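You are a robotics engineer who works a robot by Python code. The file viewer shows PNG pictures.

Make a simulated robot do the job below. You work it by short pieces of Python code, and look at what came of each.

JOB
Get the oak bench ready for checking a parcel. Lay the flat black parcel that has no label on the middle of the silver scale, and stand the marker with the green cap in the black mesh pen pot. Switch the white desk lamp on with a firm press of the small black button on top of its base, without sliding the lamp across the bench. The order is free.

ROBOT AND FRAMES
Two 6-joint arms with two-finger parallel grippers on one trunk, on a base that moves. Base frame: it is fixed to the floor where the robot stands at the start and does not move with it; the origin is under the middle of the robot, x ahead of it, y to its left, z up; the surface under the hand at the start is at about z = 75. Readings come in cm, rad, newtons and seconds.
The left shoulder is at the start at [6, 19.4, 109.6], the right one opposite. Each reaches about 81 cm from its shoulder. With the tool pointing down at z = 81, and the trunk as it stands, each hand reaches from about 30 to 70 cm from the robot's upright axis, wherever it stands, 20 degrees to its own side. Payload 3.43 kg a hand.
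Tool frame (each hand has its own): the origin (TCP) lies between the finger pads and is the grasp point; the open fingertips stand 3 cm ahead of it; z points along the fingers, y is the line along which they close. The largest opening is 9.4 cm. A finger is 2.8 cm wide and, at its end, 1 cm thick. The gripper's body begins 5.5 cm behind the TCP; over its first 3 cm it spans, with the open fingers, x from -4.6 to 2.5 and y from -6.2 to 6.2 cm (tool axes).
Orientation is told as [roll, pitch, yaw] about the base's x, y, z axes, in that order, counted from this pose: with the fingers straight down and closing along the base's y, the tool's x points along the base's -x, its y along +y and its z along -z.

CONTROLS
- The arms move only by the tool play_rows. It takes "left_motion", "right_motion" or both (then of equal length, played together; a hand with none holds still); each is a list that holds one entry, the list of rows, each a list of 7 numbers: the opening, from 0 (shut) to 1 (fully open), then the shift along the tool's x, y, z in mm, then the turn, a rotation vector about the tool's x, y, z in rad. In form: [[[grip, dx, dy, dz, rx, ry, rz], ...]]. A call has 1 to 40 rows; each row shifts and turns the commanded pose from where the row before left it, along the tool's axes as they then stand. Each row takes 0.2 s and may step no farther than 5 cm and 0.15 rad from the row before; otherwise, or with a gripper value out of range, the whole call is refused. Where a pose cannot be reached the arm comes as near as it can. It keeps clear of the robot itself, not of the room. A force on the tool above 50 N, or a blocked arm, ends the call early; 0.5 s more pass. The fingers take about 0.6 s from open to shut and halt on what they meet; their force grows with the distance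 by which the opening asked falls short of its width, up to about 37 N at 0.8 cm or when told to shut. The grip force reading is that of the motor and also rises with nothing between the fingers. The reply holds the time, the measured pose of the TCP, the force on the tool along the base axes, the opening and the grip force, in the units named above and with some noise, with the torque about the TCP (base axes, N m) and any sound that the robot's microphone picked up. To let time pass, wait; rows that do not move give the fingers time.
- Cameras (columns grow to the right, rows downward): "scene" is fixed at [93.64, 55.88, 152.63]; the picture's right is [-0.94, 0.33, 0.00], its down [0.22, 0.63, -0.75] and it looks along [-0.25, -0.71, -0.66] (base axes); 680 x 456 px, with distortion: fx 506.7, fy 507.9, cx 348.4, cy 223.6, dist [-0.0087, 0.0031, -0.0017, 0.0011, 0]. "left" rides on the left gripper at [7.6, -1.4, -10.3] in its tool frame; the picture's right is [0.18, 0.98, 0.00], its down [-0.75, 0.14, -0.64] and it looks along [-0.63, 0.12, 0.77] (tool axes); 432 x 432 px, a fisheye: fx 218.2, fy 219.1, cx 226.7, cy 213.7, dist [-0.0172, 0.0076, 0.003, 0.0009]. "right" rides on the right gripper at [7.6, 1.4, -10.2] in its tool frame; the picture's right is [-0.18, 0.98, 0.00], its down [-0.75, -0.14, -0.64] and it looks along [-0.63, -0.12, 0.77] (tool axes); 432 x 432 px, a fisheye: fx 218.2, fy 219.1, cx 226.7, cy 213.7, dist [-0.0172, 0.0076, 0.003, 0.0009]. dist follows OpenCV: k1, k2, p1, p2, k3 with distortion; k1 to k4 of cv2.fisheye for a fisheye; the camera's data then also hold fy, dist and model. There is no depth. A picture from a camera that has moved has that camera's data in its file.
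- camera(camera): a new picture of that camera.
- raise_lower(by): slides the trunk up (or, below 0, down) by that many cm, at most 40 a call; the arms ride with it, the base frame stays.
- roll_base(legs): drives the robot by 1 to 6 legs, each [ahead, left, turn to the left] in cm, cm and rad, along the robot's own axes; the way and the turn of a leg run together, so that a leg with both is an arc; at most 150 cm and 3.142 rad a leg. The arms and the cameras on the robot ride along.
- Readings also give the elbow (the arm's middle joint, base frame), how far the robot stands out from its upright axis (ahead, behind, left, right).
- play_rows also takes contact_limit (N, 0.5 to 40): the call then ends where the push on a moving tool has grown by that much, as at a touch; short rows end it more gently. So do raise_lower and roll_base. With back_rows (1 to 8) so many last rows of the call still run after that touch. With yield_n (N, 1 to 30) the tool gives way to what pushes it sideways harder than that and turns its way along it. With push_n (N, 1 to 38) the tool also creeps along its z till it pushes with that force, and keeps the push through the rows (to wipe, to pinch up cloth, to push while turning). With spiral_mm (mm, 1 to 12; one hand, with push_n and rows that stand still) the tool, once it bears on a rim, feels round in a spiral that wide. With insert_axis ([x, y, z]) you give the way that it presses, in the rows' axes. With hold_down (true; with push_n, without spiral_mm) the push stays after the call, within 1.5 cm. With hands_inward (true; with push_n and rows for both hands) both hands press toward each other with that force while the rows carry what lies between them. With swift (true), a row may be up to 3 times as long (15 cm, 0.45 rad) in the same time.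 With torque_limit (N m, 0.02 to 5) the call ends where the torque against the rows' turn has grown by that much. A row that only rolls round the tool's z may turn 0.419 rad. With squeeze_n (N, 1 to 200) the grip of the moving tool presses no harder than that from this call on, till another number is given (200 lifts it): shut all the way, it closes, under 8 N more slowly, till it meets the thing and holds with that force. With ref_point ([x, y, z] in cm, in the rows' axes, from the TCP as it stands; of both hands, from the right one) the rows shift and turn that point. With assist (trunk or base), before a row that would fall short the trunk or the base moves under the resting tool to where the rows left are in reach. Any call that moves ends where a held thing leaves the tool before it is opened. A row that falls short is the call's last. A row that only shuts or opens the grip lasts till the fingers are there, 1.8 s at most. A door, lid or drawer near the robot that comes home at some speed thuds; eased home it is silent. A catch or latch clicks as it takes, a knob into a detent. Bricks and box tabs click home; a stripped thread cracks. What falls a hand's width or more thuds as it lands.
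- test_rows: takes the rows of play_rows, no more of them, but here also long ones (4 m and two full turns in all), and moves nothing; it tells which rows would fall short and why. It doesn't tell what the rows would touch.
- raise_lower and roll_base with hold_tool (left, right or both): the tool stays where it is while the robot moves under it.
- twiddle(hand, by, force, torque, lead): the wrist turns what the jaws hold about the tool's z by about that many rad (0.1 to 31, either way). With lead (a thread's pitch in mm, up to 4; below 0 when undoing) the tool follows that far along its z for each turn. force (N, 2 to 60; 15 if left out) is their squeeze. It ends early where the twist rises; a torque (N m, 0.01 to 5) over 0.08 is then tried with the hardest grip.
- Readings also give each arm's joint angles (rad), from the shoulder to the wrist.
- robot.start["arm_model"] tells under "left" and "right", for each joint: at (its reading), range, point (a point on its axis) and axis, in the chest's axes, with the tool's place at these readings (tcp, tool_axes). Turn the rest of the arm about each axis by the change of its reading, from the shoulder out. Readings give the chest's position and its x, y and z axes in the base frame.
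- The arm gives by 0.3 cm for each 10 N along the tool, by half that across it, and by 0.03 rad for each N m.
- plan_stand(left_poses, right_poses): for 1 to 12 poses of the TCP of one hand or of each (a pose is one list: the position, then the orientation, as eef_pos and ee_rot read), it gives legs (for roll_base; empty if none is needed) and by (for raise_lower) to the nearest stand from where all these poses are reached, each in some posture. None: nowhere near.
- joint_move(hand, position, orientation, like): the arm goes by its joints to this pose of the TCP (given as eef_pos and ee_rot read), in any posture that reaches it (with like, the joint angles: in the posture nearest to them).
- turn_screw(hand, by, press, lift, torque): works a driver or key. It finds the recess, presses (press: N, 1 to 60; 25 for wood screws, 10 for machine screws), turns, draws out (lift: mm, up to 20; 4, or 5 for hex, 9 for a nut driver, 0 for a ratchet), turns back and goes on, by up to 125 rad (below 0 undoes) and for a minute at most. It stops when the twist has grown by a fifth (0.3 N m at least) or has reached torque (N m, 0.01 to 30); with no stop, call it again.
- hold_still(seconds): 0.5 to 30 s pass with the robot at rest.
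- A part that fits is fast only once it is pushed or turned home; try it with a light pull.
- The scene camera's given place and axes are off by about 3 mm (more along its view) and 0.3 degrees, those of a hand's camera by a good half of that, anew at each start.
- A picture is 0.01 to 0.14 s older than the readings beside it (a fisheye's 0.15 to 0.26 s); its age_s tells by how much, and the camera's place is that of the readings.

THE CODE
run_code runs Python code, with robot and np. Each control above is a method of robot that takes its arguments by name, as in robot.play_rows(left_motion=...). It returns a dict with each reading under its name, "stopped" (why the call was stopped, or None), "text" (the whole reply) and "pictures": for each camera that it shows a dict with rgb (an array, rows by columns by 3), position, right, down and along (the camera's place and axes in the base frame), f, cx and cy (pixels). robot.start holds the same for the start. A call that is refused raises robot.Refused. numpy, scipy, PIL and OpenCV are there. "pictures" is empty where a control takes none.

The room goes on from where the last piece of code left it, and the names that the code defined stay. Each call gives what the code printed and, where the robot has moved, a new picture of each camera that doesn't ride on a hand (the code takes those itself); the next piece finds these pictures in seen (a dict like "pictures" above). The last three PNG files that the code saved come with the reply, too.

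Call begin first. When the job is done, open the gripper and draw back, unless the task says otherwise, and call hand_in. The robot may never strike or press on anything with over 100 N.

Request:
begin()

```text
The code runs in /workdir/runs/start0.
time: 0.0
left_eef_pos: [40.99, 8.78, 110.0]
left_ee_rot: [-0.002, -0.002, -0.002]
left_ft_force: [0.3, -0.4, -0.2]
left_ft_torque: [0.02, 0.01, -0.02]
left_grip_width: 9.41
left_gripper_force: 0.1
left_joint angles: [-0.456, 0.333, 0.0, 1.838, -0.344, 1.15, 0.623]
left_elbow: [18.45, 23.9, 138.75]
right_eef_pos: [44.35, -27.82, 111.26]
right_ee_rot: [0.0, 0.001, -0.001]
right_ft_force: [0.8, 0.0, -1.0]
right_ft_torque: [0.01, 0.0, 0.03]
right_grip_width: 9.39
right_gripper_force: 0.0
right_joint angles: [0.005, 0.234, 0.0, 1.689, -0.372, 1.237, 0.12]
right_elbow: [16.78, -29.59, 137.91]
trunk travel left (down, up): [-52.5, 6.5]
robot x, y, heading: [-0.14, 0.04, 0.005]
stands out: [49.0, 31.6, 35.5, 36.0]
chest position: [-0.01, -0.05, 109.68]
chest axes: [[1.0, 0.0, 0.0002], [0.0, 1.0, 0.0], [-0.0002, 0.0, 1.0]]
at 0 s; pictures: scene
```

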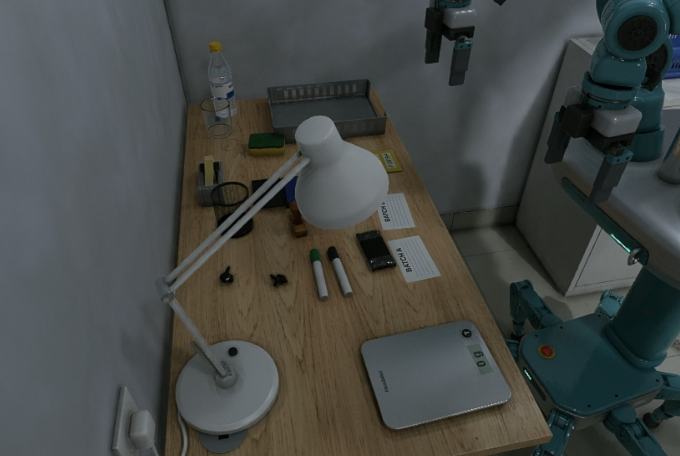

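```python
from PIL import Image
import cv2
print(robot.start.keys())
print(robot.start['arm_model'])
def save(p,name,scale=2,box=None):
    im=Image.fromarray(np.asarray(p['rgb']).astype(np.uint8))
    if box: im=im.crop(box)
    im=im.resize((int(im.width*scale),int(im.height*scale)),Image.LANCZOS)
    im.save(name)
r=robot.camera(camera='scene'); S0=r['pictures']['scene']
print({k:v for k,v in S0.items() if k!='rgb'})
save(S0,'s.png',3,(150,60,520,456))
r=robot.camera(camera='left'); L0=r['pictures']['left']; save(L0,'l.png',2.2)
print({k:v for k,v in L0.items() if k!='rgb'})
r=robot.camera(camera='right'); R0=r['pictures']['right']; save(R0,'r.png',2.2)
print(r['text'])
```

```text
dict_keys(['stopped', 'text', 'time', 'left_eef_pos', 'left_ee_rot', 'left_ft_force', 'left_ft_torque', 'left_grip_width', 'left_gripper_force', 'left_joint angles', 'left_elbow', 'right_eef_pos', 'right_ee_rot', 'right_ft_force', 'right_ft_torque', 'right_grip_width', 'right_gripper_force', 'right_joint angles', 'right_elbow', 'trunk travel left (down, up)', 'robot x, y, heading', 'stands out', 'chest position', 'chest axes', 'pictures', 'arm_model'])
{'left': {'at': [-0.45483, 0.33301, 0.0, 1.83818, -0.34366, 1.15052, 0.62343], 'range': [[-2.25147, 2.25147], [-1.46608, 2.05949], [0.0, 0.0], [0.03491, 2.56563], [-2.86234, 2.86234], [-2.00713, 2.00713], [-3.00197, 3.00197]], 'point': [[6.02, 14.08, -14.68], [6.02, 19.44, 0.0], [8.83, 21.25, 8.95], [18.35, 23.71, 29.27], [26.8, 19.07, 28.62], [40.98, 8.85, 20.84], [40.99, 8.84, 13.84]], 'axis': [[0.0002, 0.3429, 0.9394], [0.4393, 0.8439, -0.3081], [0.0, 0.0, 0.0], [0.4393, 0.8439, -0.3081], [-0.7411, 0.5343, 0.4066], [0.5847, 0.8113, -0.0003], [-0.0011, 0.0012, 1.0]], 'slides': [False, False, False, False, False, False, False], 'tcp': [41.01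, 8.83, 0.34], 'tool_axes': [[-1.0, 0.001, -0.0011], [0.001, 1.0, -0.0012], [0.0011, -0.0012, -1.0]]}, 'right': {'at': [0.00593, 0.23387, 0.0, 1.68983, -0.37123, 1.23814, 0.12008], 'range': [[-2.25147, 2.25147], [-1.46608, 2.05949], [0.0, 0.0], [0.03491, 2.56563], [-2.86234, 2.86234], [-2.00713, 2.00713], [-3.00197, 3.00197]], 'point': [[6.02, -14.08, -14.68], [6.02, -19.44, 0.0], [8.24, -22.64, 8.73], [16.81, -29.84, 28.33], [26.47, -29.96, 28.47], [44.43, -27.79, 22.21], [44.42, -27.79, 15.21]], 'axis': [[-0.0002, 0.3429, -0.9394], [0.006, 0.9394, 0.3429], [0.0, 0.0, 0.0], [0.006, 0.9394, 0.3429], [0.9383, 0.1133, -0.3268], [-0.1198, 0.9928, 0.0001], [-0.0002, 0.0001, -1.0]], 'slides': [False, False, False, False, False, False, False], 'tcp': [44.42, -27.79, 1.71], 'tool_axes': [[-1.0, 0.0, 0.0002], [0.0, 1.0, 0.0001], [-0.0002, 0.0001, -1.0]]}}
{'position': array([ 93.64,  55.88, 152.63]), 'right': array([-0.9443,  0.3291,  0.    ]), 'down': array([ 0.2181,  0.6258, -0.7489]), 'along': array([-0.2464, -0.7072, -0.6627]), 'f': 506.7, 'cx': 348.4, 'cy': 223.6, 'fy': 507.9, 'dist': array([-0.0087,  0.0031, -0.0017,  0.0011,  0.    ]), 'model': 'radial', 'age_s': 0.082}
{'position': array([ 33.27,   7.38, 120.17]), 'right': array([-0.183 ,  0.9831, -0.0021]), 'down': array([0.7538, 0.1417, 0.6417]), 'along': array([ 0.6311,  0.1159, -0.767 ]), 'f': 218.2, 'cx': 226.7, 'cy': 213.7, 'fy': 219.1, 'dist': array([-0.0172,  0.0076,  0.003 ,  0.0009]), 'model': 'fisheye', 'age_s': 0.184}
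taken
at 0 s; pictures: s.png, l.png, r.png
```

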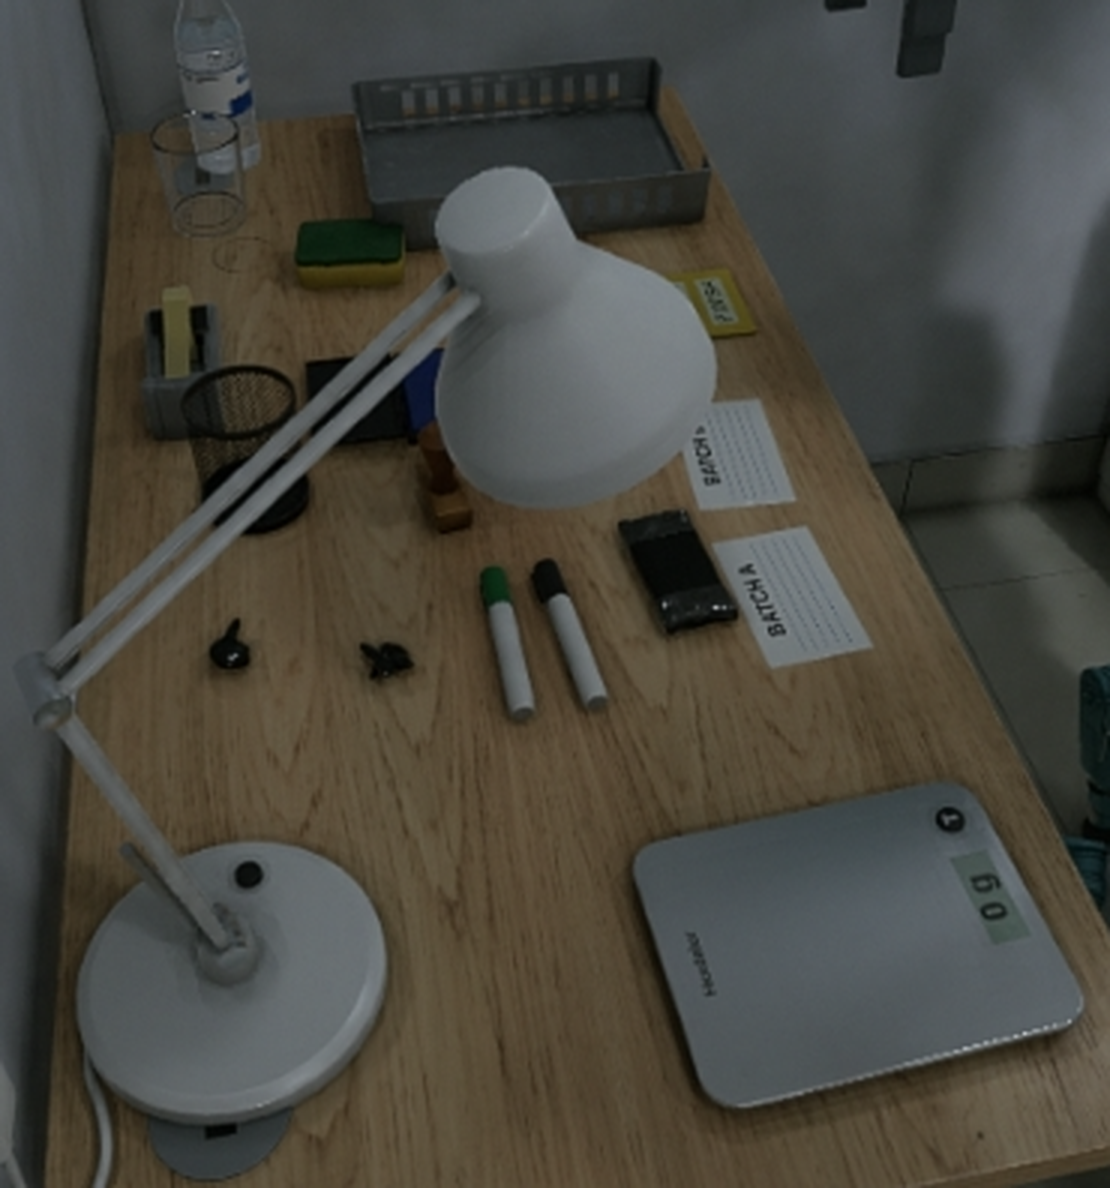

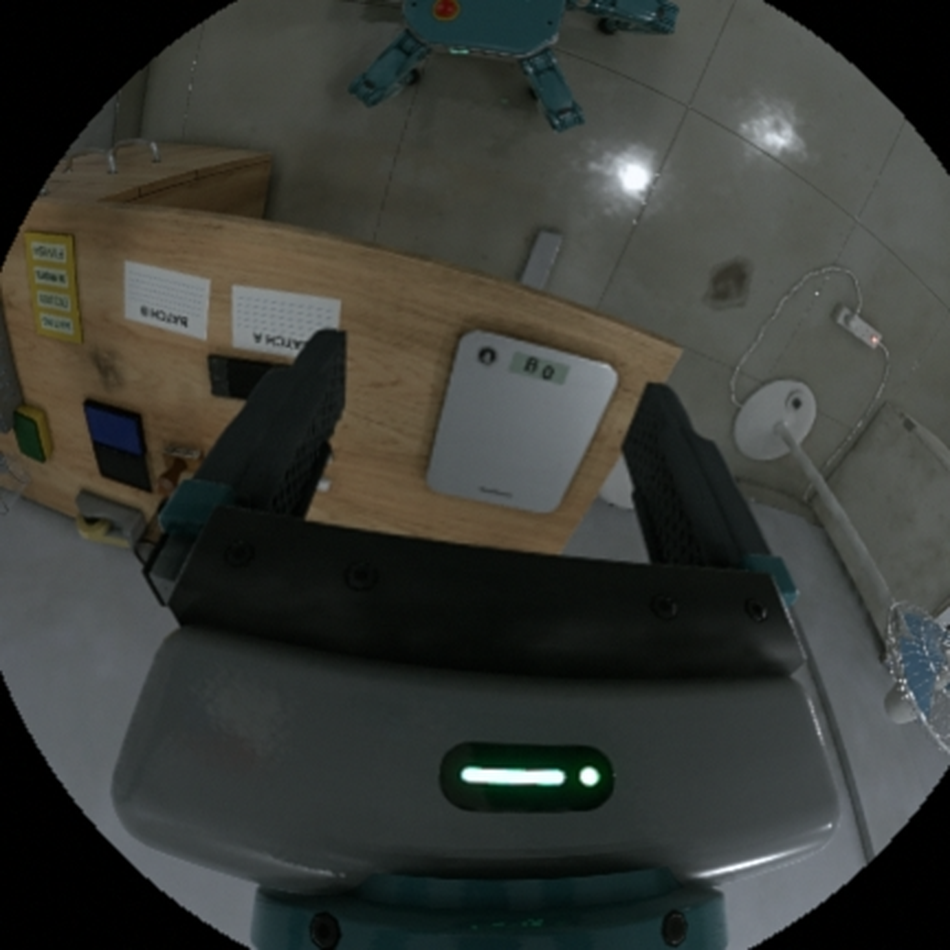

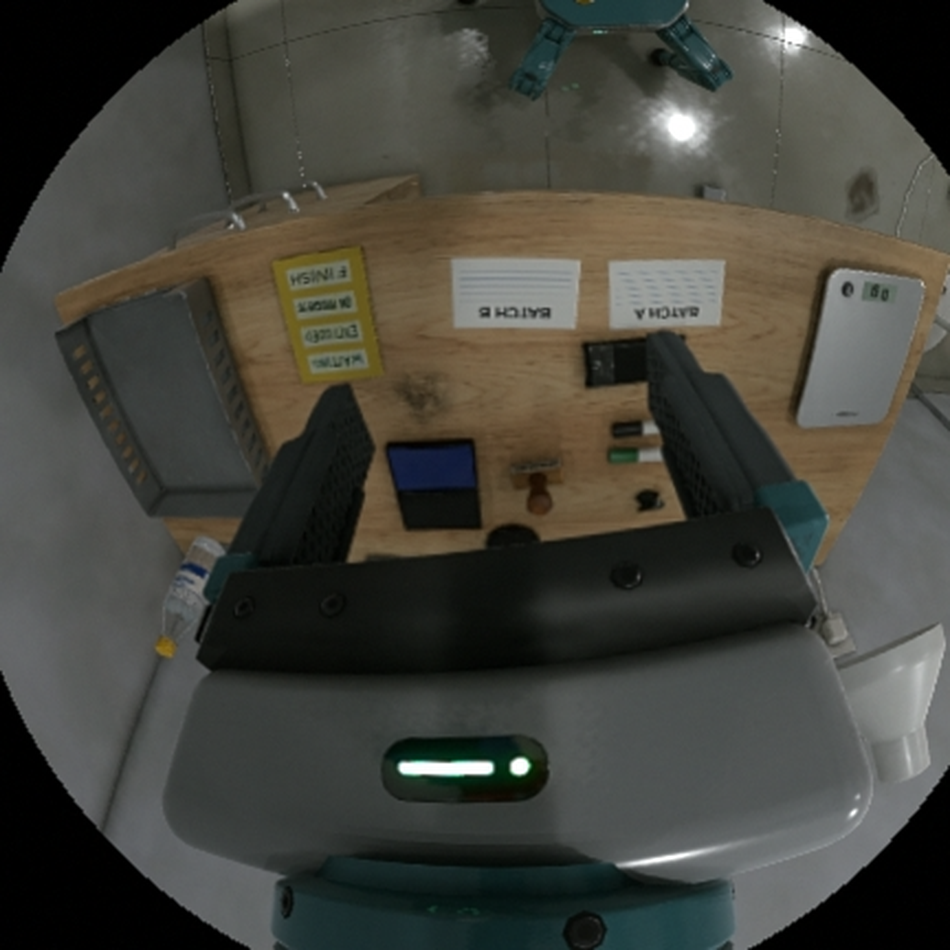

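```python
from scipy.spatial.transform import Rotation as Rot
np.set_printoptions(precision=2,suppress=True,linewidth=150)
def ray(p,u,v):
    K=np.array([[p['f'],0,p['cx']],[0,p.get('fy',p['f']),p['cy']],[0,0,1.]])
    pt=np.array([[[u,v]]],float)
    if p['model']=='fisheye':
        xd=(u-p['cx'])/p['f']; yd=(v-p['cy'])/p['fy']; td=np.hypot(xd,yd); k=p['dist']; t=td
        for _ in range(20):
            t=td/(1+k[0]*t**2+k[1]*t**4+k[2]*t**6+k[3]*t**8)
        s=np.sin(t)/max(td,1e-9); c=np.array([xd*s,yd*s,np.cos(t)])
    else:
        n=cv2.undistortPoints(pt,K,np.array(p['dist']))[0,0]; c=np.array([n[0],n[1],1.])
    d=c[0]*np.array(p['right'])+c[1]*np.array(p['down'])+c[2]*np.array(p['along'])
    return np.array(p['position'],float), d/np.linalg.norm(d)
def onz(p,u,v,z=75):
    o,d=ray(p,u,v); return o+d*(z-o[2])/d[2]
def proj(p,X):
    X=np.asarray(X,float)-p['position']; c=np.array([X@p['right'],X@p['down'],X@p['along']])
    if p['model']=='fisheye':
        r=np.hypot(c[0],c[1]); t=np.arctan2(r,c[2]); k=p['dist']
        td=t*(1+k[0]*t**2+k[1]*t**4+k[2]*t**6+k[3]*t**8)
        return np.array([p['cx']+p['f']*td*c[0]/r,p['cy']+p['fy']*td*c[1]/r])
    K=np.array([[p['f'],0,p['cx']],[0,p['fy'],p['cy']],[0,0,1.]])
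    return cv2.projectPoints(c.reshape(1,3),np.zeros(3),np.zeros(3),K,np.array(p['dist']))[0][0,0]
def tri(*obs):
    A=np.zeros((3,3));b=np.zeros(3);rs=[]
    for p,u,v in obs:
        o,d=ray(p,u,v); M=np.eye(3)-np.outer(d,d); A+=M; b+=M@o; rs.append((o,d))
    X=np.linalg.solve(A,b)
    return X,[round(float(np.linalg.norm(np.cross(X-o,d))),2) for o,d in rs]
def sc(x,y): return (150+x/3-0.33,60+y/3-0.33)
def h(x,y): return (x/2.2-0.27,y/2.2-0.27)
for n,(x,y),z in [('green cap',(492,575),76),('green end',(522,713),76),('black cap',(545,567),76),('black end',(596,704),76),('parcel c',(678,570),76.5),('scale1',(635,850),77),('scale2',(965,780),77),('scale3',(1090,1015),77),('scale4',(715,1110),77),('button',(249,874),78),('lampbase',(230,975),77.5),('pot bottom',(255,495),75),('pot top',(240,400),85),('stamp',(450,515),76),('tbl',(668,88),75),('tbl',(112,132),75)]:
    print(n,onz(S0,*sc(x,y),z))
print('scale T',tri((S0,*sc(950,820)),(L0,*h(487,355)),(R0,*h(848,290))))
print('batchA corner',tri((S0,*sc(872,648)),(L0,*h(341,299)),(R0,*h(725,261))))
print('batchA corner',tri((S0,*sc(806,527)),(L0,*h(232,285)),(R0,*h(608,261))))
print('green',tri((S0,*sc(492,570)),(R0,*h(609,455))))
print('lamp top',tri((S0,*sc(497,205)),(R0,*h(908,775))))
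save(S0,'s.png',2)
```

```text
green cap [ 75.16 -19.87  76.  ]
green end [76.9  -6.92 76.  ]
black cap [ 71.32 -19.4   76.  ]
black end [72.08 -6.06 76.  ]
parcel c [ 62.58 -15.49  76.5 ]
scale1 [73.89  6.17 77.  ]
scale2 [52.82  8.06 77.  ]
scale3 [54.34 24.3  77.  ]
scale4 [75.55 22.53 77.  ]
button [95.81  1.07 78.  ]
lampbase [97.92  6.89 77.5 ]
pot bottom [ 89.7  -35.24  75.  ]
pot top [ 89.48 -34.14  85.  ]
stamp [ 76.34 -27.02  76.  ]
tbl [ 35.36 -87.44  75.  ]
tbl [ 94.18 -97.51  75.  ]
scale T (array([54.75, 10.22, 76.7 ]), [0.25, 0.33, 0.34])
batchA corner (array([51.66, -5.51, 74.77]), [0.33, 0.39, 0.36])
batchA corner (array([ 50.77, -18.21,  74.8 ]), [0.31, 0.31, 0.32])
green (array([ 74.76, -19.87,  76.  ]), [0.46, 0.46])
lamp top (array([ 79.34,   2.34, 119.58]), [0.04, 0.04])
at 0 s; pictures: s.png
```

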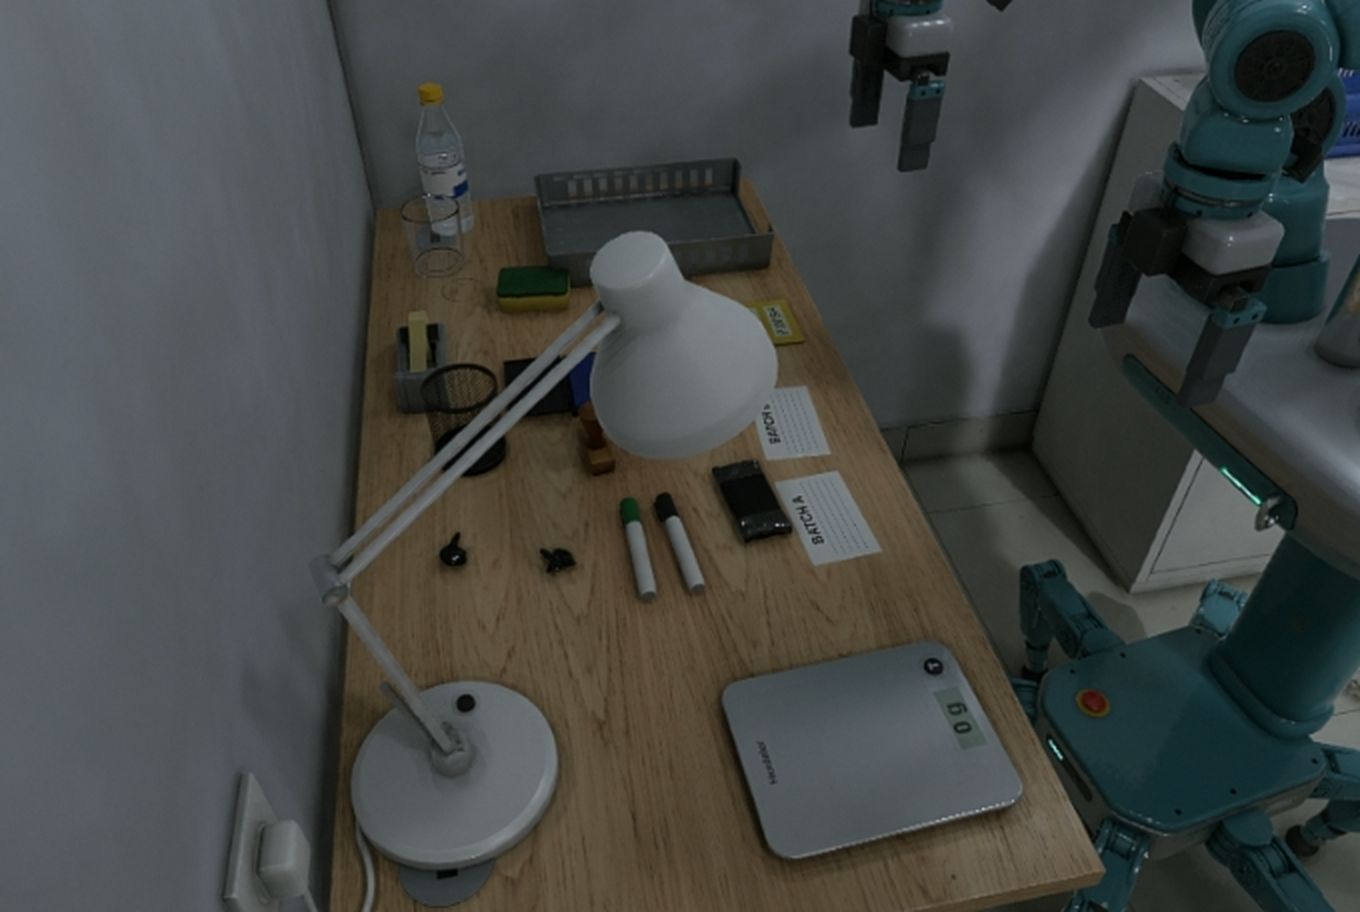

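```python
Rd=np.diag([-1.,1,-1])
def Rof(e): return Rot.from_euler('xyz',e).as_matrix()@Rd
def eof(R): return Rot.from_matrix(R@Rd).as_euler('xyz')
ST=dict(robot.start)
def upd(r):
    for k,v in r.items():
        if k not in('pictures',): ST[k]=v
    return r
def pose(hd): return np.array(ST[hd+'_eef_pos'],float),Rof(ST[hd+'_ee_rot'])
G={'left':1.0,'right':1.0}
def mkrows(p0,R0_,p1,R1,g,step=2.5,rstep=0.12,n=None):
    rv=Rot.from_matrix(R0_.T@R1).as_rotvec()
    if n is None: n=max(1,int(np.ceil(np.linalg.norm(p1-p0)/step)),int(np.ceil(np.linalg.norm(rv)/rstep)))
    rows=[];R=R0_.copy();dR=Rot.from_rotvec(rv/n).as_matrix()
    for i in range(n):
        d=R.T@(p1-p0)/n*10
        rows.append([float(g),*map(float,d),*map(float,rv/n)]);R=R@dR
    return rows
def rep(r,hd):
    print(hd,'stop:',r.get('stopped'),'pos',np.array(r[hd+'_eef_pos']),'rot',np.round(r[hd+'_ee_rot'],3).tolist(),'F',r[hd+'_ft_force'],'w',r[hd+'_grip_width'],'gf',r[hd+'_gripper_force'],'elbow',r[hd+'_elbow'],'q',r[hd+'_joint angles'])
def path(hd,wps,g=None,step=2.5,rstep=0.12):
    p,R=pose(hd); rows=[]
    if g is None: g=G[hd]
    for p1,R1 in wps:
        p1=p if p1 is None else np.array(p1,float); R1=R if R1 is None else R1
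        rows+=mkrows(p,R,p1,R1,g,step,rstep); p,R=p1,R1
    return rows
def test(hd,wps,**k):
    r=robot.test_rows(**{hd+'_motion':[path(hd,wps,step=4.9,rstep=0.149)]}); print(r['text']); return r
def go(hd,p=None,R=None,g=None,step=2.5,rstep=0.12,quiet=False,**k):
    if g is not None: G[hd]=g
    rows=path(hd,[(p,R)],step=step,rstep=rstep)
    for i in range(0,len(rows),40):
        r=upd(robot.play_rows(**{hd+'_motion':[rows[i:i+40]]},**k))
        if r['stopped']: break
    if not quiet: rep(r,hd)
    if r['stopped']: print(r['text'])
    return r
def cam(c):
    return robot.camera(camera=c)['pictures'][c]
def show(p,name,scale=2.2,box=None,flip=False,gam=0.75):
    a=(255*(np.asarray(p['rgb'])/255.)**gam).astype(np.uint8)
    im=Image.fromarray(a)
    if box: im=im.crop(box)
    im=im.resize((int(round(im.width*scale)),int(round(im.height*scale))),Image.BICUBIC)
    if flip: im=im.rotate(180)
    im.save(name)
def virt(p,look,name=None,fov=60,size=900,up=(0,0,1),gam=0.75):
    # virtual pinhole view from the same place
    o=np.array(p['position'],float); a=np.array(look,float)-o; a/=np.linalg.norm(a)
    rt=np.cross(a,up); rt/=np.linalg.norm(rt); dn=np.cross(a,rt); f=size/2/np.tan(np.radians(fov/2))
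    u,v=np.meshgrid(np.arange(size),np.arange(size))
    D=((u-size/2)/f)[...,None]*rt+((v-size/2)/f)[...,None]*dn+a
    c=np.stack([D@p['right'],D@p['down'],D@p['along']],-1)
    if p['model']=='fisheye':
        r=np.hypot(c[...,0],c[...,1])+1e-9;t=np.arctan2(r,c[...,2]);k=p['dist']
        td=t*(1+k[0]*t**2+k[1]*t**4+k[2]*t**6+k[3]*t**8)
        mx=p['cx']+p['f']*td*c[...,0]/r;my=p['cy']+p['fy']*td*c[...,1]/r
    else:
        x=c[...,0]/c[...,2];y=c[...,1]/c[...,2];k=p['dist'];r2=x*x+y*y;rad=1+k[0]*r2+k[1]*r2*r2
        mx=p['cx']+p['f']*(x*rad+2*k[2]*x*y+k[3]*(r2+2*x*x));my=p['cy']+p['fy']*(y*rad+k[2]*(r2+2*y*y)+2*k[3]*x*y)
    im=cv2.remap(np.asarray(p['rgb']).astype(np.uint8),mx.astype(np.float32),my.astype(np.float32),cv2.INTER_CUBIC)
    im=(255*(im/255.)**gam).astype(np.uint8)
    if name: Image.fromarray(im).save(name)
    return dict(rgb=im,position=o,right=rt,down=dn,along=a,f=f,fy=f,cx=size/2,cy=size/2,dist=np.zeros(5),model='radial')
test('right',[([48,-27,108],Rof([0,-0.7,0]))])
r=go('right',[48,-27,108],Rof([0,-0.7,0]))
print(r['text'])
R1=cam('right'); show(R1,'r.png')
```

```text
every row is in reach
right stop: None pos [ 48.05 -26.96 107.99] rot [0.002, -0.7, 0.0] F [0.8, 0.4, 0.2] w 9.39 gf 0.1 elbow [11.39, -30.71, 138.94] q [0.077, 0.058, 0.0, 2.227, -1.098, 0.239, 0.796]
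time: 1.9
left_eef_pos: [41.03, 8.78, 109.99]
left_ee_rot: [-0.002, -0.002, -0.002]
left_ft_force: [0.7, -0.7, 0.5]
left_ft_torque: [0.02, 0.04, 0.0]
left_grip_width: 9.41
left_gripper_force: 0.1
left_joint angles: [-0.456, 0.332, 0.0, 1.84, -0.344, 1.15, 0.623]
left_elbow: [18.45, 23.9, 138.75]
right_eef_pos: [48.05, -26.96, 107.99]
right_ee_rot: [0.002, -0.7, 0.0]
right_ft_force: [0.8, 0.4, 0.2]
right_ft_torque: [0.02, 0.01, -0.06]
right_grip_width: 9.39
right_gripper_force: 0.1
right_joint angles: [0.077, 0.058, 0.0, 2.227, -1.098, 0.239, 0.796]
right_elbow: [11.39, -30.71, 138.94]
right joints allow a turn about the tool's z of: [2.269, -3.84]
trunk travel left (down, up): [-52.5, 6.5]
robot x, y, heading: [-0.14, 0.04, 0.005]
stands out: [51.1, 31.6, 35.5, 37.0]
chest position: [0.11, 0.0, 109.61]
chest axes: [[1.0, 0.0, -0.0004], [0.0, 1.0, 0.0001], [0.0004, -0.0001, 1.0]]
at 2 s; pictures: scene, r.png
```

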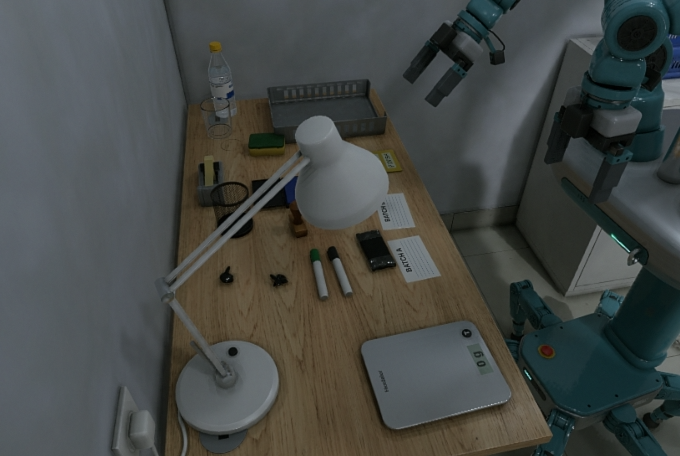

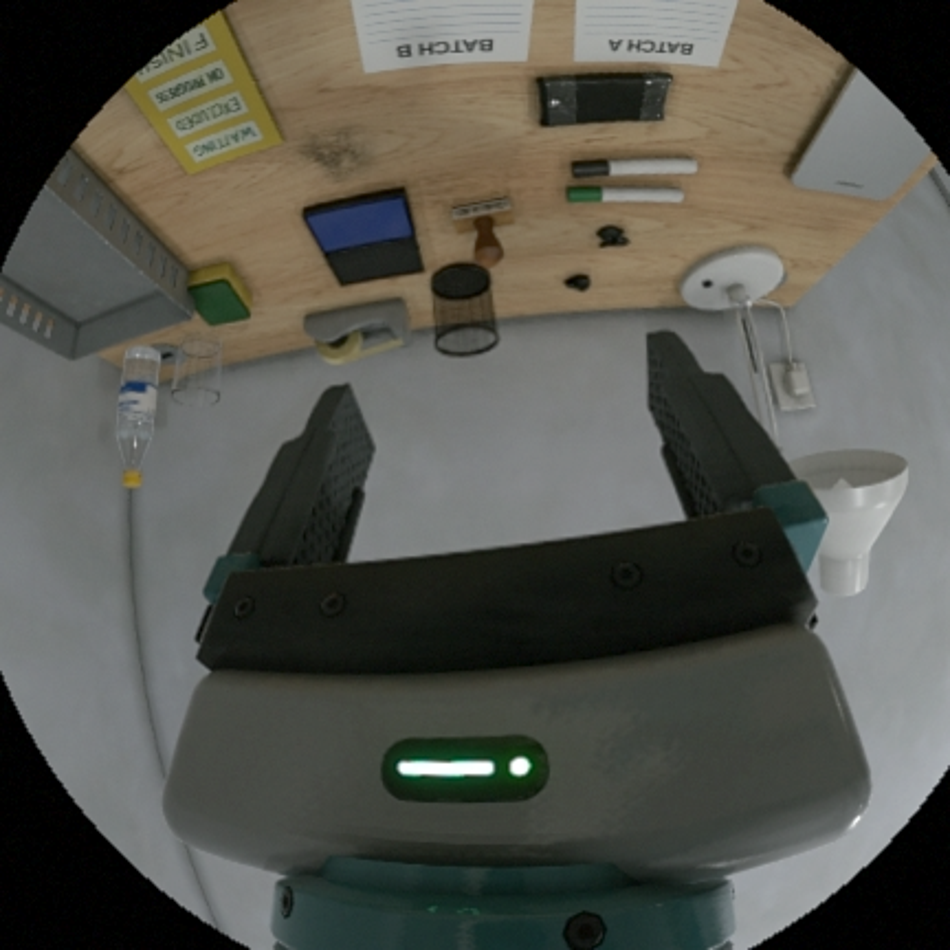

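```python
V1=virt(R1,[85,0,96],'v1.png',fov=70)
V2=virt(R1,[75,-20,76],'v2.png',fov=60)
V0=virt(S0,[88,5,98],'v0.png',fov=50)
```

```text
at 2 s; pictures: v1.png, v2.png, v0.png
```

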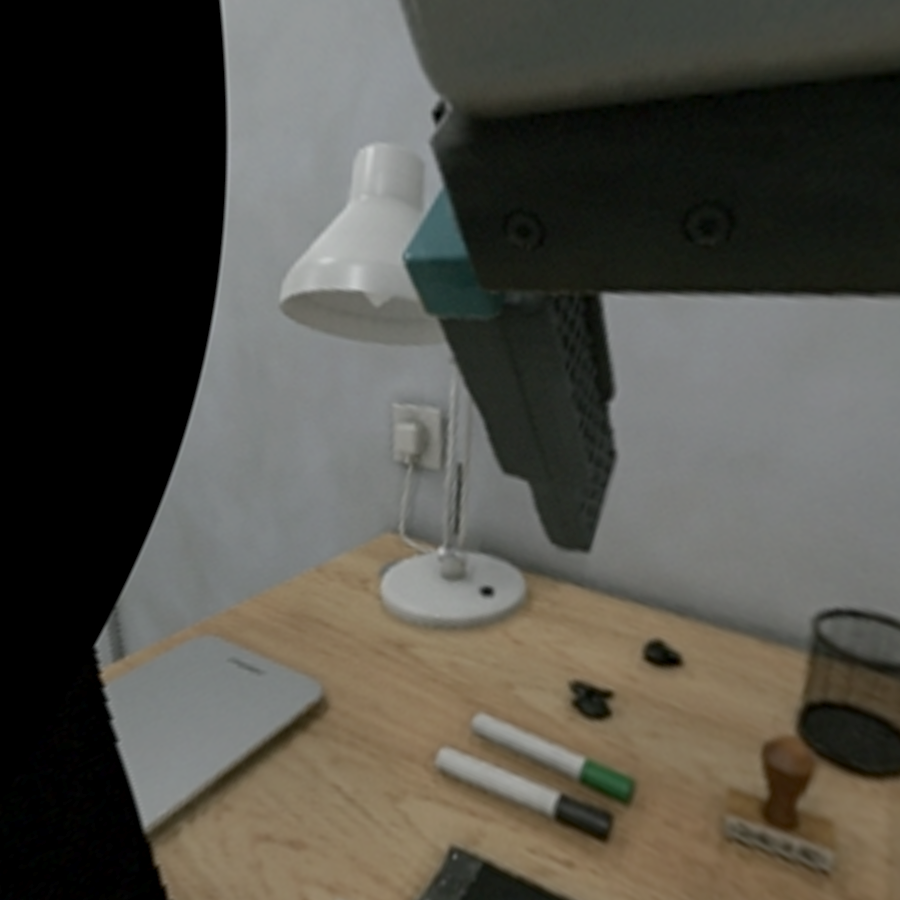

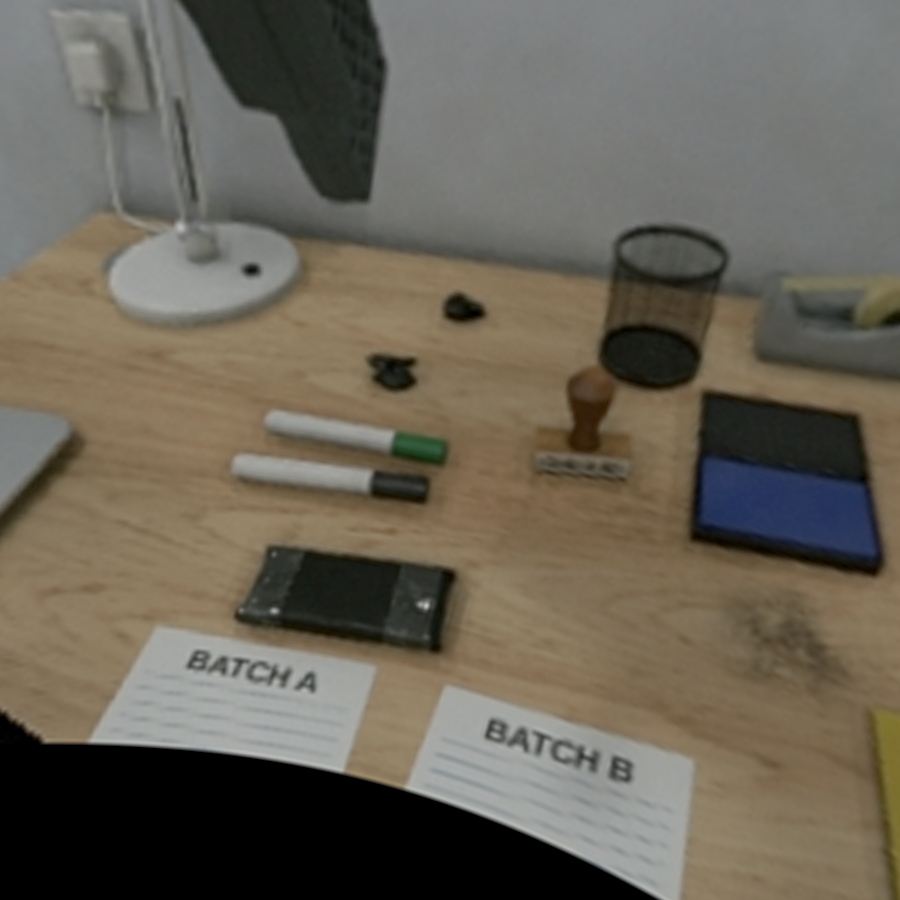

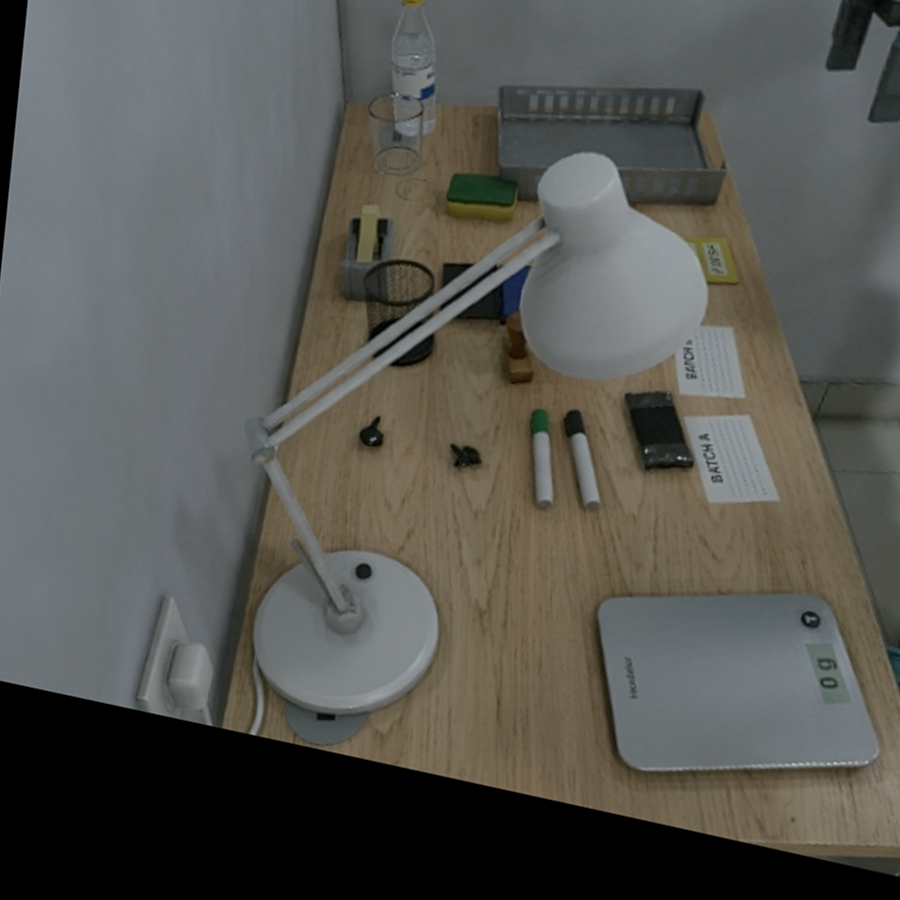

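```python
print('button',tri((V0,364,571),(V1,487,591),(V2,251,270)))
print('pivot',tri((V0,344,617),(V1,452,567),(V2,202,247)))
print('lamp top',tri((V0,577,182),(V1,389,149)))
print('shade centre',tri((V0,615,312),(V1,382,314)))
print('pot rim c',tri((V0,398,282),(V2,670,250)))
print('pot bot c',tri((V0,401,342),(V2,650,353)))
print('stamp top',tri((V0,515,322),(V2,591,380)))
print('green capend',tri((V0,539,412),(V2,445,451)))
print('green end',tri((V0,545,503),(V2,267,421)))
print('black capend',tri((V0,572,413),(V2,428,489)))
print('black end',tri((V0,592,505),(V2,235,464)))
print('parcel',tri((V0,626,394),(V2,455,570)),tri((V0,671,392),(V2,441,647)),tri((V0,692,464),(V2,237,614)),tri((V0,645,466),(V2,269,547)))
for z in (100,105,110): print('elbow',onz(V0,262,445,z))
for u,v in [(279,305),(350,293),(400,343),(440,343)]:
    o,d=ray(V1,u,v); print(o,d, [o+d*t for t in (40,45,50,55)])
for u,v in [(523,310),(707,295),(610,378)]:
    print([onz(V0,u,v,z) for z in (104,107,110)])
print('table front',onz(V0,712,110),onz(V0,899,700),onz(S0,551,437),'back',onz(V0,346,106),onz(V0,222,730))
```

```text
button (array([95.63,  0.73, 77.09]), [0.29, 0.11, 0.18])
pivot (array([97.74,  6.14, 77.86]), [0.18, 0.16, 0.1])
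lamp top (array([ 79.71,   2.61, 119.86]), [0.36, 0.36])
shade centre (array([ 75.64,   1.21, 108.04]), [0.53, 0.53])
pot rim c (array([ 89.6 , -34.24,  84.59]), [0.21, 0.21])
pot bot c (array([ 89.59, -34.29,  75.57]), [0.17, 0.17])
stamp top (array([ 76.63, -28.96,  81.81]), [0.23, 0.23])
green capend (array([ 75.01, -19.84,  76.11]), [0.25, 0.25])
green end (array([76.64, -6.77, 75.92]), [0.23, 0.23])
black capend (array([ 71.3 , -19.3 ,  76.05]), [0.28, 0.28])
black end (array([71.88, -6.05, 75.91]), [0.17, 0.17])
parcel (array([ 64.63, -21.81,  76.12]), [0.09, 0.09]) (array([ 59.38, -21.74,  76.02]), [0.04, 0.04]) (array([ 60.04, -10.42,  76.02]), [0.16, 0.16]) (array([ 65.08, -10.66,  75.99]), [0.23, 0.23])
elbow [102.18   4.8  100.  ]
elbow [101.37   9.65 105.  ]
elbow [100.56  14.5  110.  ]
[ 35.66 -25.52 110.99] [ 0.74  0.67 -0.04] [array([ 65.4 ,   1.18, 109.38]), array([ 69.12,   4.51, 109.18]), array([ 72.84,   7.85, 108.97]), array([ 76.56,  11.19, 108.77])]
[ 35.66 -25.52 110.99] [ 0.81  0.59 -0.02] [array([ 68.03,  -2.04, 110.04]), array([ 72.08,   0.89, 109.92]), array([ 76.13,   3.82, 109.81]), array([ 80.17,   6.76, 109.69])]
[ 35.66 -25.52 110.99] [ 0.85  0.52 -0.1 ] [array([ 69.51,  -4.57, 107.06]), array([ 73.74,  -1.95, 106.57]), array([ 77.97,   0.67, 106.08]), array([ 82.2 ,   3.29, 105.59])]
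[ 35.66 -25.52 110.99] [ 0.88  0.47 -0.1 ] [array([ 70.73,  -6.69, 107.05]), array([ 75.11,  -4.34, 106.56]), array([ 79.5 ,  -1.98, 106.07]), array([ 83.88,   0.37, 105.58])]
[array([ 81.13,  -4.01, 104.  ]), array([ 81.9 ,  -0.32, 107.  ]), array([ 82.67,   3.38, 110.  ])]
[array([ 65.95,  -4.27, 104.  ]), array([ 67.66,  -0.56, 107.  ]), array([ 69.37,   3.15, 110.  ])]
[array([ 76.  ,   4.62, 104.  ]), array([ 77.09,   7.78, 107.  ]), array([ 78.18,  10.94, 110.  ])]
table front [ 34.32 -87.89  75.  ] [49.39 18.17 75.  ] [51.39 31.2  75.  ] back [ 94.14 -95.88  75.  ] [108.93  14.46  75.  ]
at 2 s; pictures: none, as the robot has not moved
```

```python
for n,(x,y),z in [('foot R',(355,95),12),('foot L',(575,122),12),('tableleg tip',(550,232),3),('tableleg',(535,285),3),('cab corner',(271,155),0),('cab',(262,218),0)]:
    print(n,onz(L0,*h(x,y),z))
print('footR',tri((L0,*h(360,100)),(R0,*h(525,92))))
print('footL',tri((L0,*h(570,125)),(R0,*h(722,85))))
print('leg',tri((L0,*h(550,232)),(R0,*h(713,185))))
print('cab',tri((L0,*h(271,155)),(R0,*h(418,177))))
for z in (80,90,100,105): print('platform',onz(S0,562,180,z),onz(S0,642,262,z))
print(ST['stands out'])
def P7(p,R): return [*map(float,p),*map(float,eof(R))]
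print(robot.plan_stand(right_poses=[P7([62.3,-16.2,78],Rof([0,0,np.pi/2])),P7([64.2,15.2,80],Rof([0,0,np.pi/2]))]))
print(robot.plan_stand(left_poses=[P7([62.3,-16.2,78],Rof([0,0,-np.pi/2])),P7([64.2,15.2,80],Rof([0,0,-np.pi/2]))]))
print(robot.plan_stand(right_poses=[P7([93.5,0,80],Rof([0,-0.7,0.5]))]))
```

```text
foot R [ 27.09 -24.85  12.  ]
foot L [26.47 21.95 12.  ]
tableleg tip [54.15 23.41  3.  ]
tableleg [68.53 22.8   3.  ]
cab corner [ 42.19 -49.11   0.  ]
cab [ 59.37 -51.04   0.  ]
footR (array([ 28.74, -19.91,  24.86]), [0.07, 0.07])
footL (array([28.5 , 19.65, 23.51]), [0.47, 0.47])
leg (array([53.23, 22.82,  7.17]), [0.18, 0.18])
cab (array([ 42.05, -46.26,   6.01]), [0.3, 0.3])
platform [ 13.19 -19.59  80.  ] [15.2  8.6 80. ]
platform [24.27 -9.2  90.  ] [26.   15.11 90.  ]
platform [ 35.35   1.19 100.  ] [ 36.8   21.62 100.  ]
platform [ 40.88   6.39 105.  ] [ 42.2   24.88 105.  ]
[51.1, 31.6, 35.5, 37.0]
{'stopped': None, 'text': 'legs: [[15.0, 15.0, 0.0]]\nby: 0.0', 'legs': [[15.0, 15.0, 0.0]], 'by': 0.0, 'pictures': {}}
{'stopped': None, 'text': 'legs: [[15.0, -15.0, 0.0]]\nby: 0.0', 'legs': [[15.0, -15.0, 0.0]], 'by': 0.0, 'pictures': {}}
{'stopped': None, 'text': 'legs: [[30.0, 15.0, 0.0]]\nby: 0.0', 'legs': [[30.0, 15.0, 0.0]], 'by': 0.0, 'pictures': {}}
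at 2 s; pictures: scene
```

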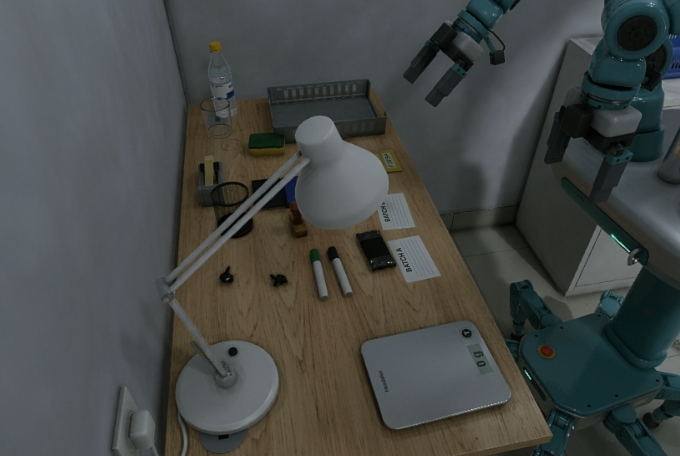

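```python
from scipy.optimize import least_squares
AM=robot.start['arm_model']
def fk(hd,q,chest=(0,0,109.65),yaw=0):
    m=AM[hd];R=np.eye(3);t=np.zeros(3);pts=[]
    for i in range(7):
        p=np.array(m['point'][i]);a=np.array(m['axis'][i]);pts.append(R@p+t)
        if np.linalg.norm(a)<0.5: continue
        Ri=Rot.from_rotvec(a/np.linalg.norm(a)*(q[i]-m['at'][i])).as_matrix()
        t=R@(p-Ri@p)+t;R=R@Ri
    tcp=R@np.array(m['tcp'])+t;Rt=R@np.array(m['tool_axes']).T
    Z=Rot.from_euler('z',yaw).as_matrix();c=np.array(chest,float)
    return Z@tcp+c,Z@Rt,np.array([Z@p+c for p in pts])
print(fk('right',ST['right_joint angles'])[:2],pose('right'))
idx=[0,1,3,4,5,6]
def ik(hd,p,R,chest,yaw=0,q0=None,tries=1):
    m=AM[hd];lo=np.array([m['range'][i][0] for i in idx]);hi=np.array([m['range'][i][1] for i in idx]);out=[]
    rng=np.random.default_rng(0)
    def full(x):
        q=np.zeros(7);q[idx]=x;return q
    def f(x):
        a,B,_=fk(hd,full(x),chest,yaw);return np.r_[a-p,20*Rot.from_matrix(B.T@R).as_rotvec()]
    for k in range(tries):
        x0=np.array(q0 if q0 is not None else m['at'])[idx] if k==0 else rng.uniform(lo,hi)
        s=least_squares(f,np.clip(x0,lo+1e-3,hi-1e-3),bounds=(lo,hi),max_nfev=60)
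        e=np.linalg.norm(s.fun)
        if tries==1: return full(s.x),e
        if e<0.1 and not any(np.abs(full(s.x)-o).max()<0.05 for o in out): out.append(full(s.x))
    return out
for ch in [(12,-8,109.6),(15,-10,109.6),(20,-10,109.6)]:
  for hd,ys in (('left',(-np.pi/2,np.pi/2)),('right',(-np.pi/2,np.pi/2))):
    for y in ys:
        print(ch,hd,round(y,2),[ (lambda a:(a[0],round(a[1],2)))(ik(hd,np.array(p),Rof([0,0,y]),ch)) for p in ([62.3,-16.2,78],[64.2,15.2,80])])
```

```text
(array([ 48.06, -26.94, 108.07]), array([[-0.76, -0.  ,  0.65],
       [-0.  ,  1.  ,  0.  ],
       [-0.65,  0.  , -0.76]])) (array([ 48.05, -26.96, 107.99]), array([[-0.76, -0.  ,  0.64],
       [ 0.  ,  1.  ,  0.  ],
       [-0.64,  0.  , -0.76]]))
(12, -8, 109.6) left -1.57 [(array([-0.46,  1.39,  0.  ,  1.21, -0.46,  0.76, -0.74]), np.float64(0.0)), (array([ 0.14,  0.99,  0.  ,  1.58, -0.63,  0.61, -1.18]), np.float64(0.0))]
(12, -8, 109.6) left 1.57 [(array([-0.46,  1.39,  0.  ,  1.21, -0.46,  0.76,  2.41]), np.float64(0.0)), (array([ 0.14,  0.99,  0.  ,  1.58, -0.63,  0.61,  1.96]), np.float64(0.0))]
(12, -8, 109.6) right -1.57 [(array([-0.15,  1.14,  0.  ,  1.59, -0.68,  0.57,  2.33]), np.float64(0.0)), (array([-0.67,  1.84,  0.  ,  0.23, -0.28,  1.23,  2.35]), np.float64(2.19))]
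(12, -8, 109.6) right 1.57 [(array([-0.15,  1.14,  0.  ,  1.59, -0.68,  0.57, -0.81]), np.float64(0.0)), (array([-0.67,  1.84,  0.  ,  0.23, -0.28,  1.23, -0.79]), np.float64(2.19))]
(15, -10, 109.6) left -1.57 [(array([-0.46,  1.3 ,  0.  ,  1.44, -0.54,  0.64, -0.64]), np.float64(0.0)), (array([ 0.2 ,  0.92,  0.  ,  1.72, -0.71,  0.54, -1.14]), np.float64(0.0))]
(15, -10, 109.6) left 1.57 [(array([-0.46,  1.3 ,  0.  ,  1.44, -0.54,  0.64,  2.5 ]), np.float64(0.0)), (array([ 0.19,  0.92,  0.  ,  1.72, -0.71,  0.54,  2.  ]), np.float64(0.0))]
(15, -10, 109.6) right -1.57 [(array([-0.21,  1.12,  0.  ,  1.71, -0.76,  0.51,  2.48]), np.float64(0.0)), (array([-0.73,  1.85,  0.  ,  0.23, -0.27,  1.24,  2.41]), np.float64(1.67))]
(15, -10, 109.6) right 1.57 [(array([-0.21,  1.12,  0.  ,  1.71, -0.76,  0.51, -0.66]), np.float64(0.0)), (array([-0.73,  1.85,  0.  ,  0.23, -0.27,  1.24, -0.74]), np.float64(1.66))]
(20, -10, 109.6) left -1.57 [(array([-0.51,  1.23,  0.  ,  1.66, -0.65,  0.52, -0.45]), np.float64(0.0)), (array([ 0.22,  0.84,  0.  ,  1.95, -0.92,  0.43, -0.93]), np.float64(0.0))]
(20, -10, 109.6) left 1.57 [(array([-0.51,  1.24,  0.  ,  1.66, -0.65,  0.52,  2.69]), np.float64(0.0)), (array([ 0.22,  0.84,  0.  ,  1.95, -0.92,  0.43,  2.21]), np.float64(0.0))]
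(20, -10, 109.6) right -1.57 [(array([-0.23,  1.07,  0.  ,  1.92, -0.99,  0.41,  2.76]), np.float64(0.0)), (array([-0.79,  1.71,  0.  ,  0.59, -0.27,  1.11,  2.52]), np.float64(0.0))]
(20, -10, 109.6) right 1.57 [(array([-0.23,  1.07,  0.  ,  1.92, -0.99,  0.41, -0.38]), np.float64(0.0)), (array([-0.79,  1.71,  0.  ,  0.59, -0.27,  1.11, -0.62]), np.float64(0.0))]
at 2 s; pictures: none, as the robot has not moved
```

```python
test('left',[([36,14,103],Rof([0,0,-np.pi/2]))])
r=go('left',[36,14,103],Rof([0,0,-np.pi/2]))
Sa=cam('scene')
r=upd(robot.roll_base(legs=[[15,-10,0]])); print(r['text'])
Sb=cam('scene')
show(Sa,'a.png',3,(480,0,680,456)); show(Sb,'b.png',3,(400,0,680,456))
L1=cam('left'); show(L1,'l.png')
```

```text
every row is in reach
left stop: None pos [ 36.01  13.93 102.95] rot [0.003, -0.003, -1.566] F [0.6, 0.6, -0.3] w 9.41 gf 0.0 elbow [15.94, 26.76, 139.14] q [-0.319, 0.227, 0.0, 2.21, -0.438, 0.866, -0.935]
time: 8.2
left_eef_pos: [50.5, 3.89, 102.99]
left_ee_rot: [0.005, -0.001, -1.566]
left_ft_force: [-0.5, -0.1, 0.3]
left_ft_torque: [0.01, -0.05, -0.02]
left_grip_width: 9.41
left_gripper_force: 0.0
left_joint angles: [-0.319, 0.227, 0.0, 2.21, -0.44, 0.866, -0.932]
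left_elbow: [30.89, 16.73, 139.04]
right_eef_pos: [62.46, -37.08, 108.11]
right_ee_rot: [0.0, -0.703, -0.004]
right_ft_force: [-0.7, -0.4, -0.5]
right_ft_torque: [-0.02, -0.02, -0.01]
right_grip_width: 9.39
right_gripper_force: 0.0
right_joint angles: [0.079, 0.058, 0.0, 2.227, -1.101, 0.239, 0.799]
right_elbow: [25.8, -40.64, 139.15]
trunk travel left (down, up): [-52.5, 6.5]
robot x, y, heading: [14.86, -10.14, -0.001]
stands out: [50.9, 31.5, 35.6, 37.0]
chest position: [14.5, -10.02, 109.54]
chest axes: [[1.0, -0.0017, 0.0015], [0.0017, 1.0, 0.0005], [-0.0015, -0.0005, 1.0]]
at 8 s; pictures: scene, a.png, b.png, l.png
```

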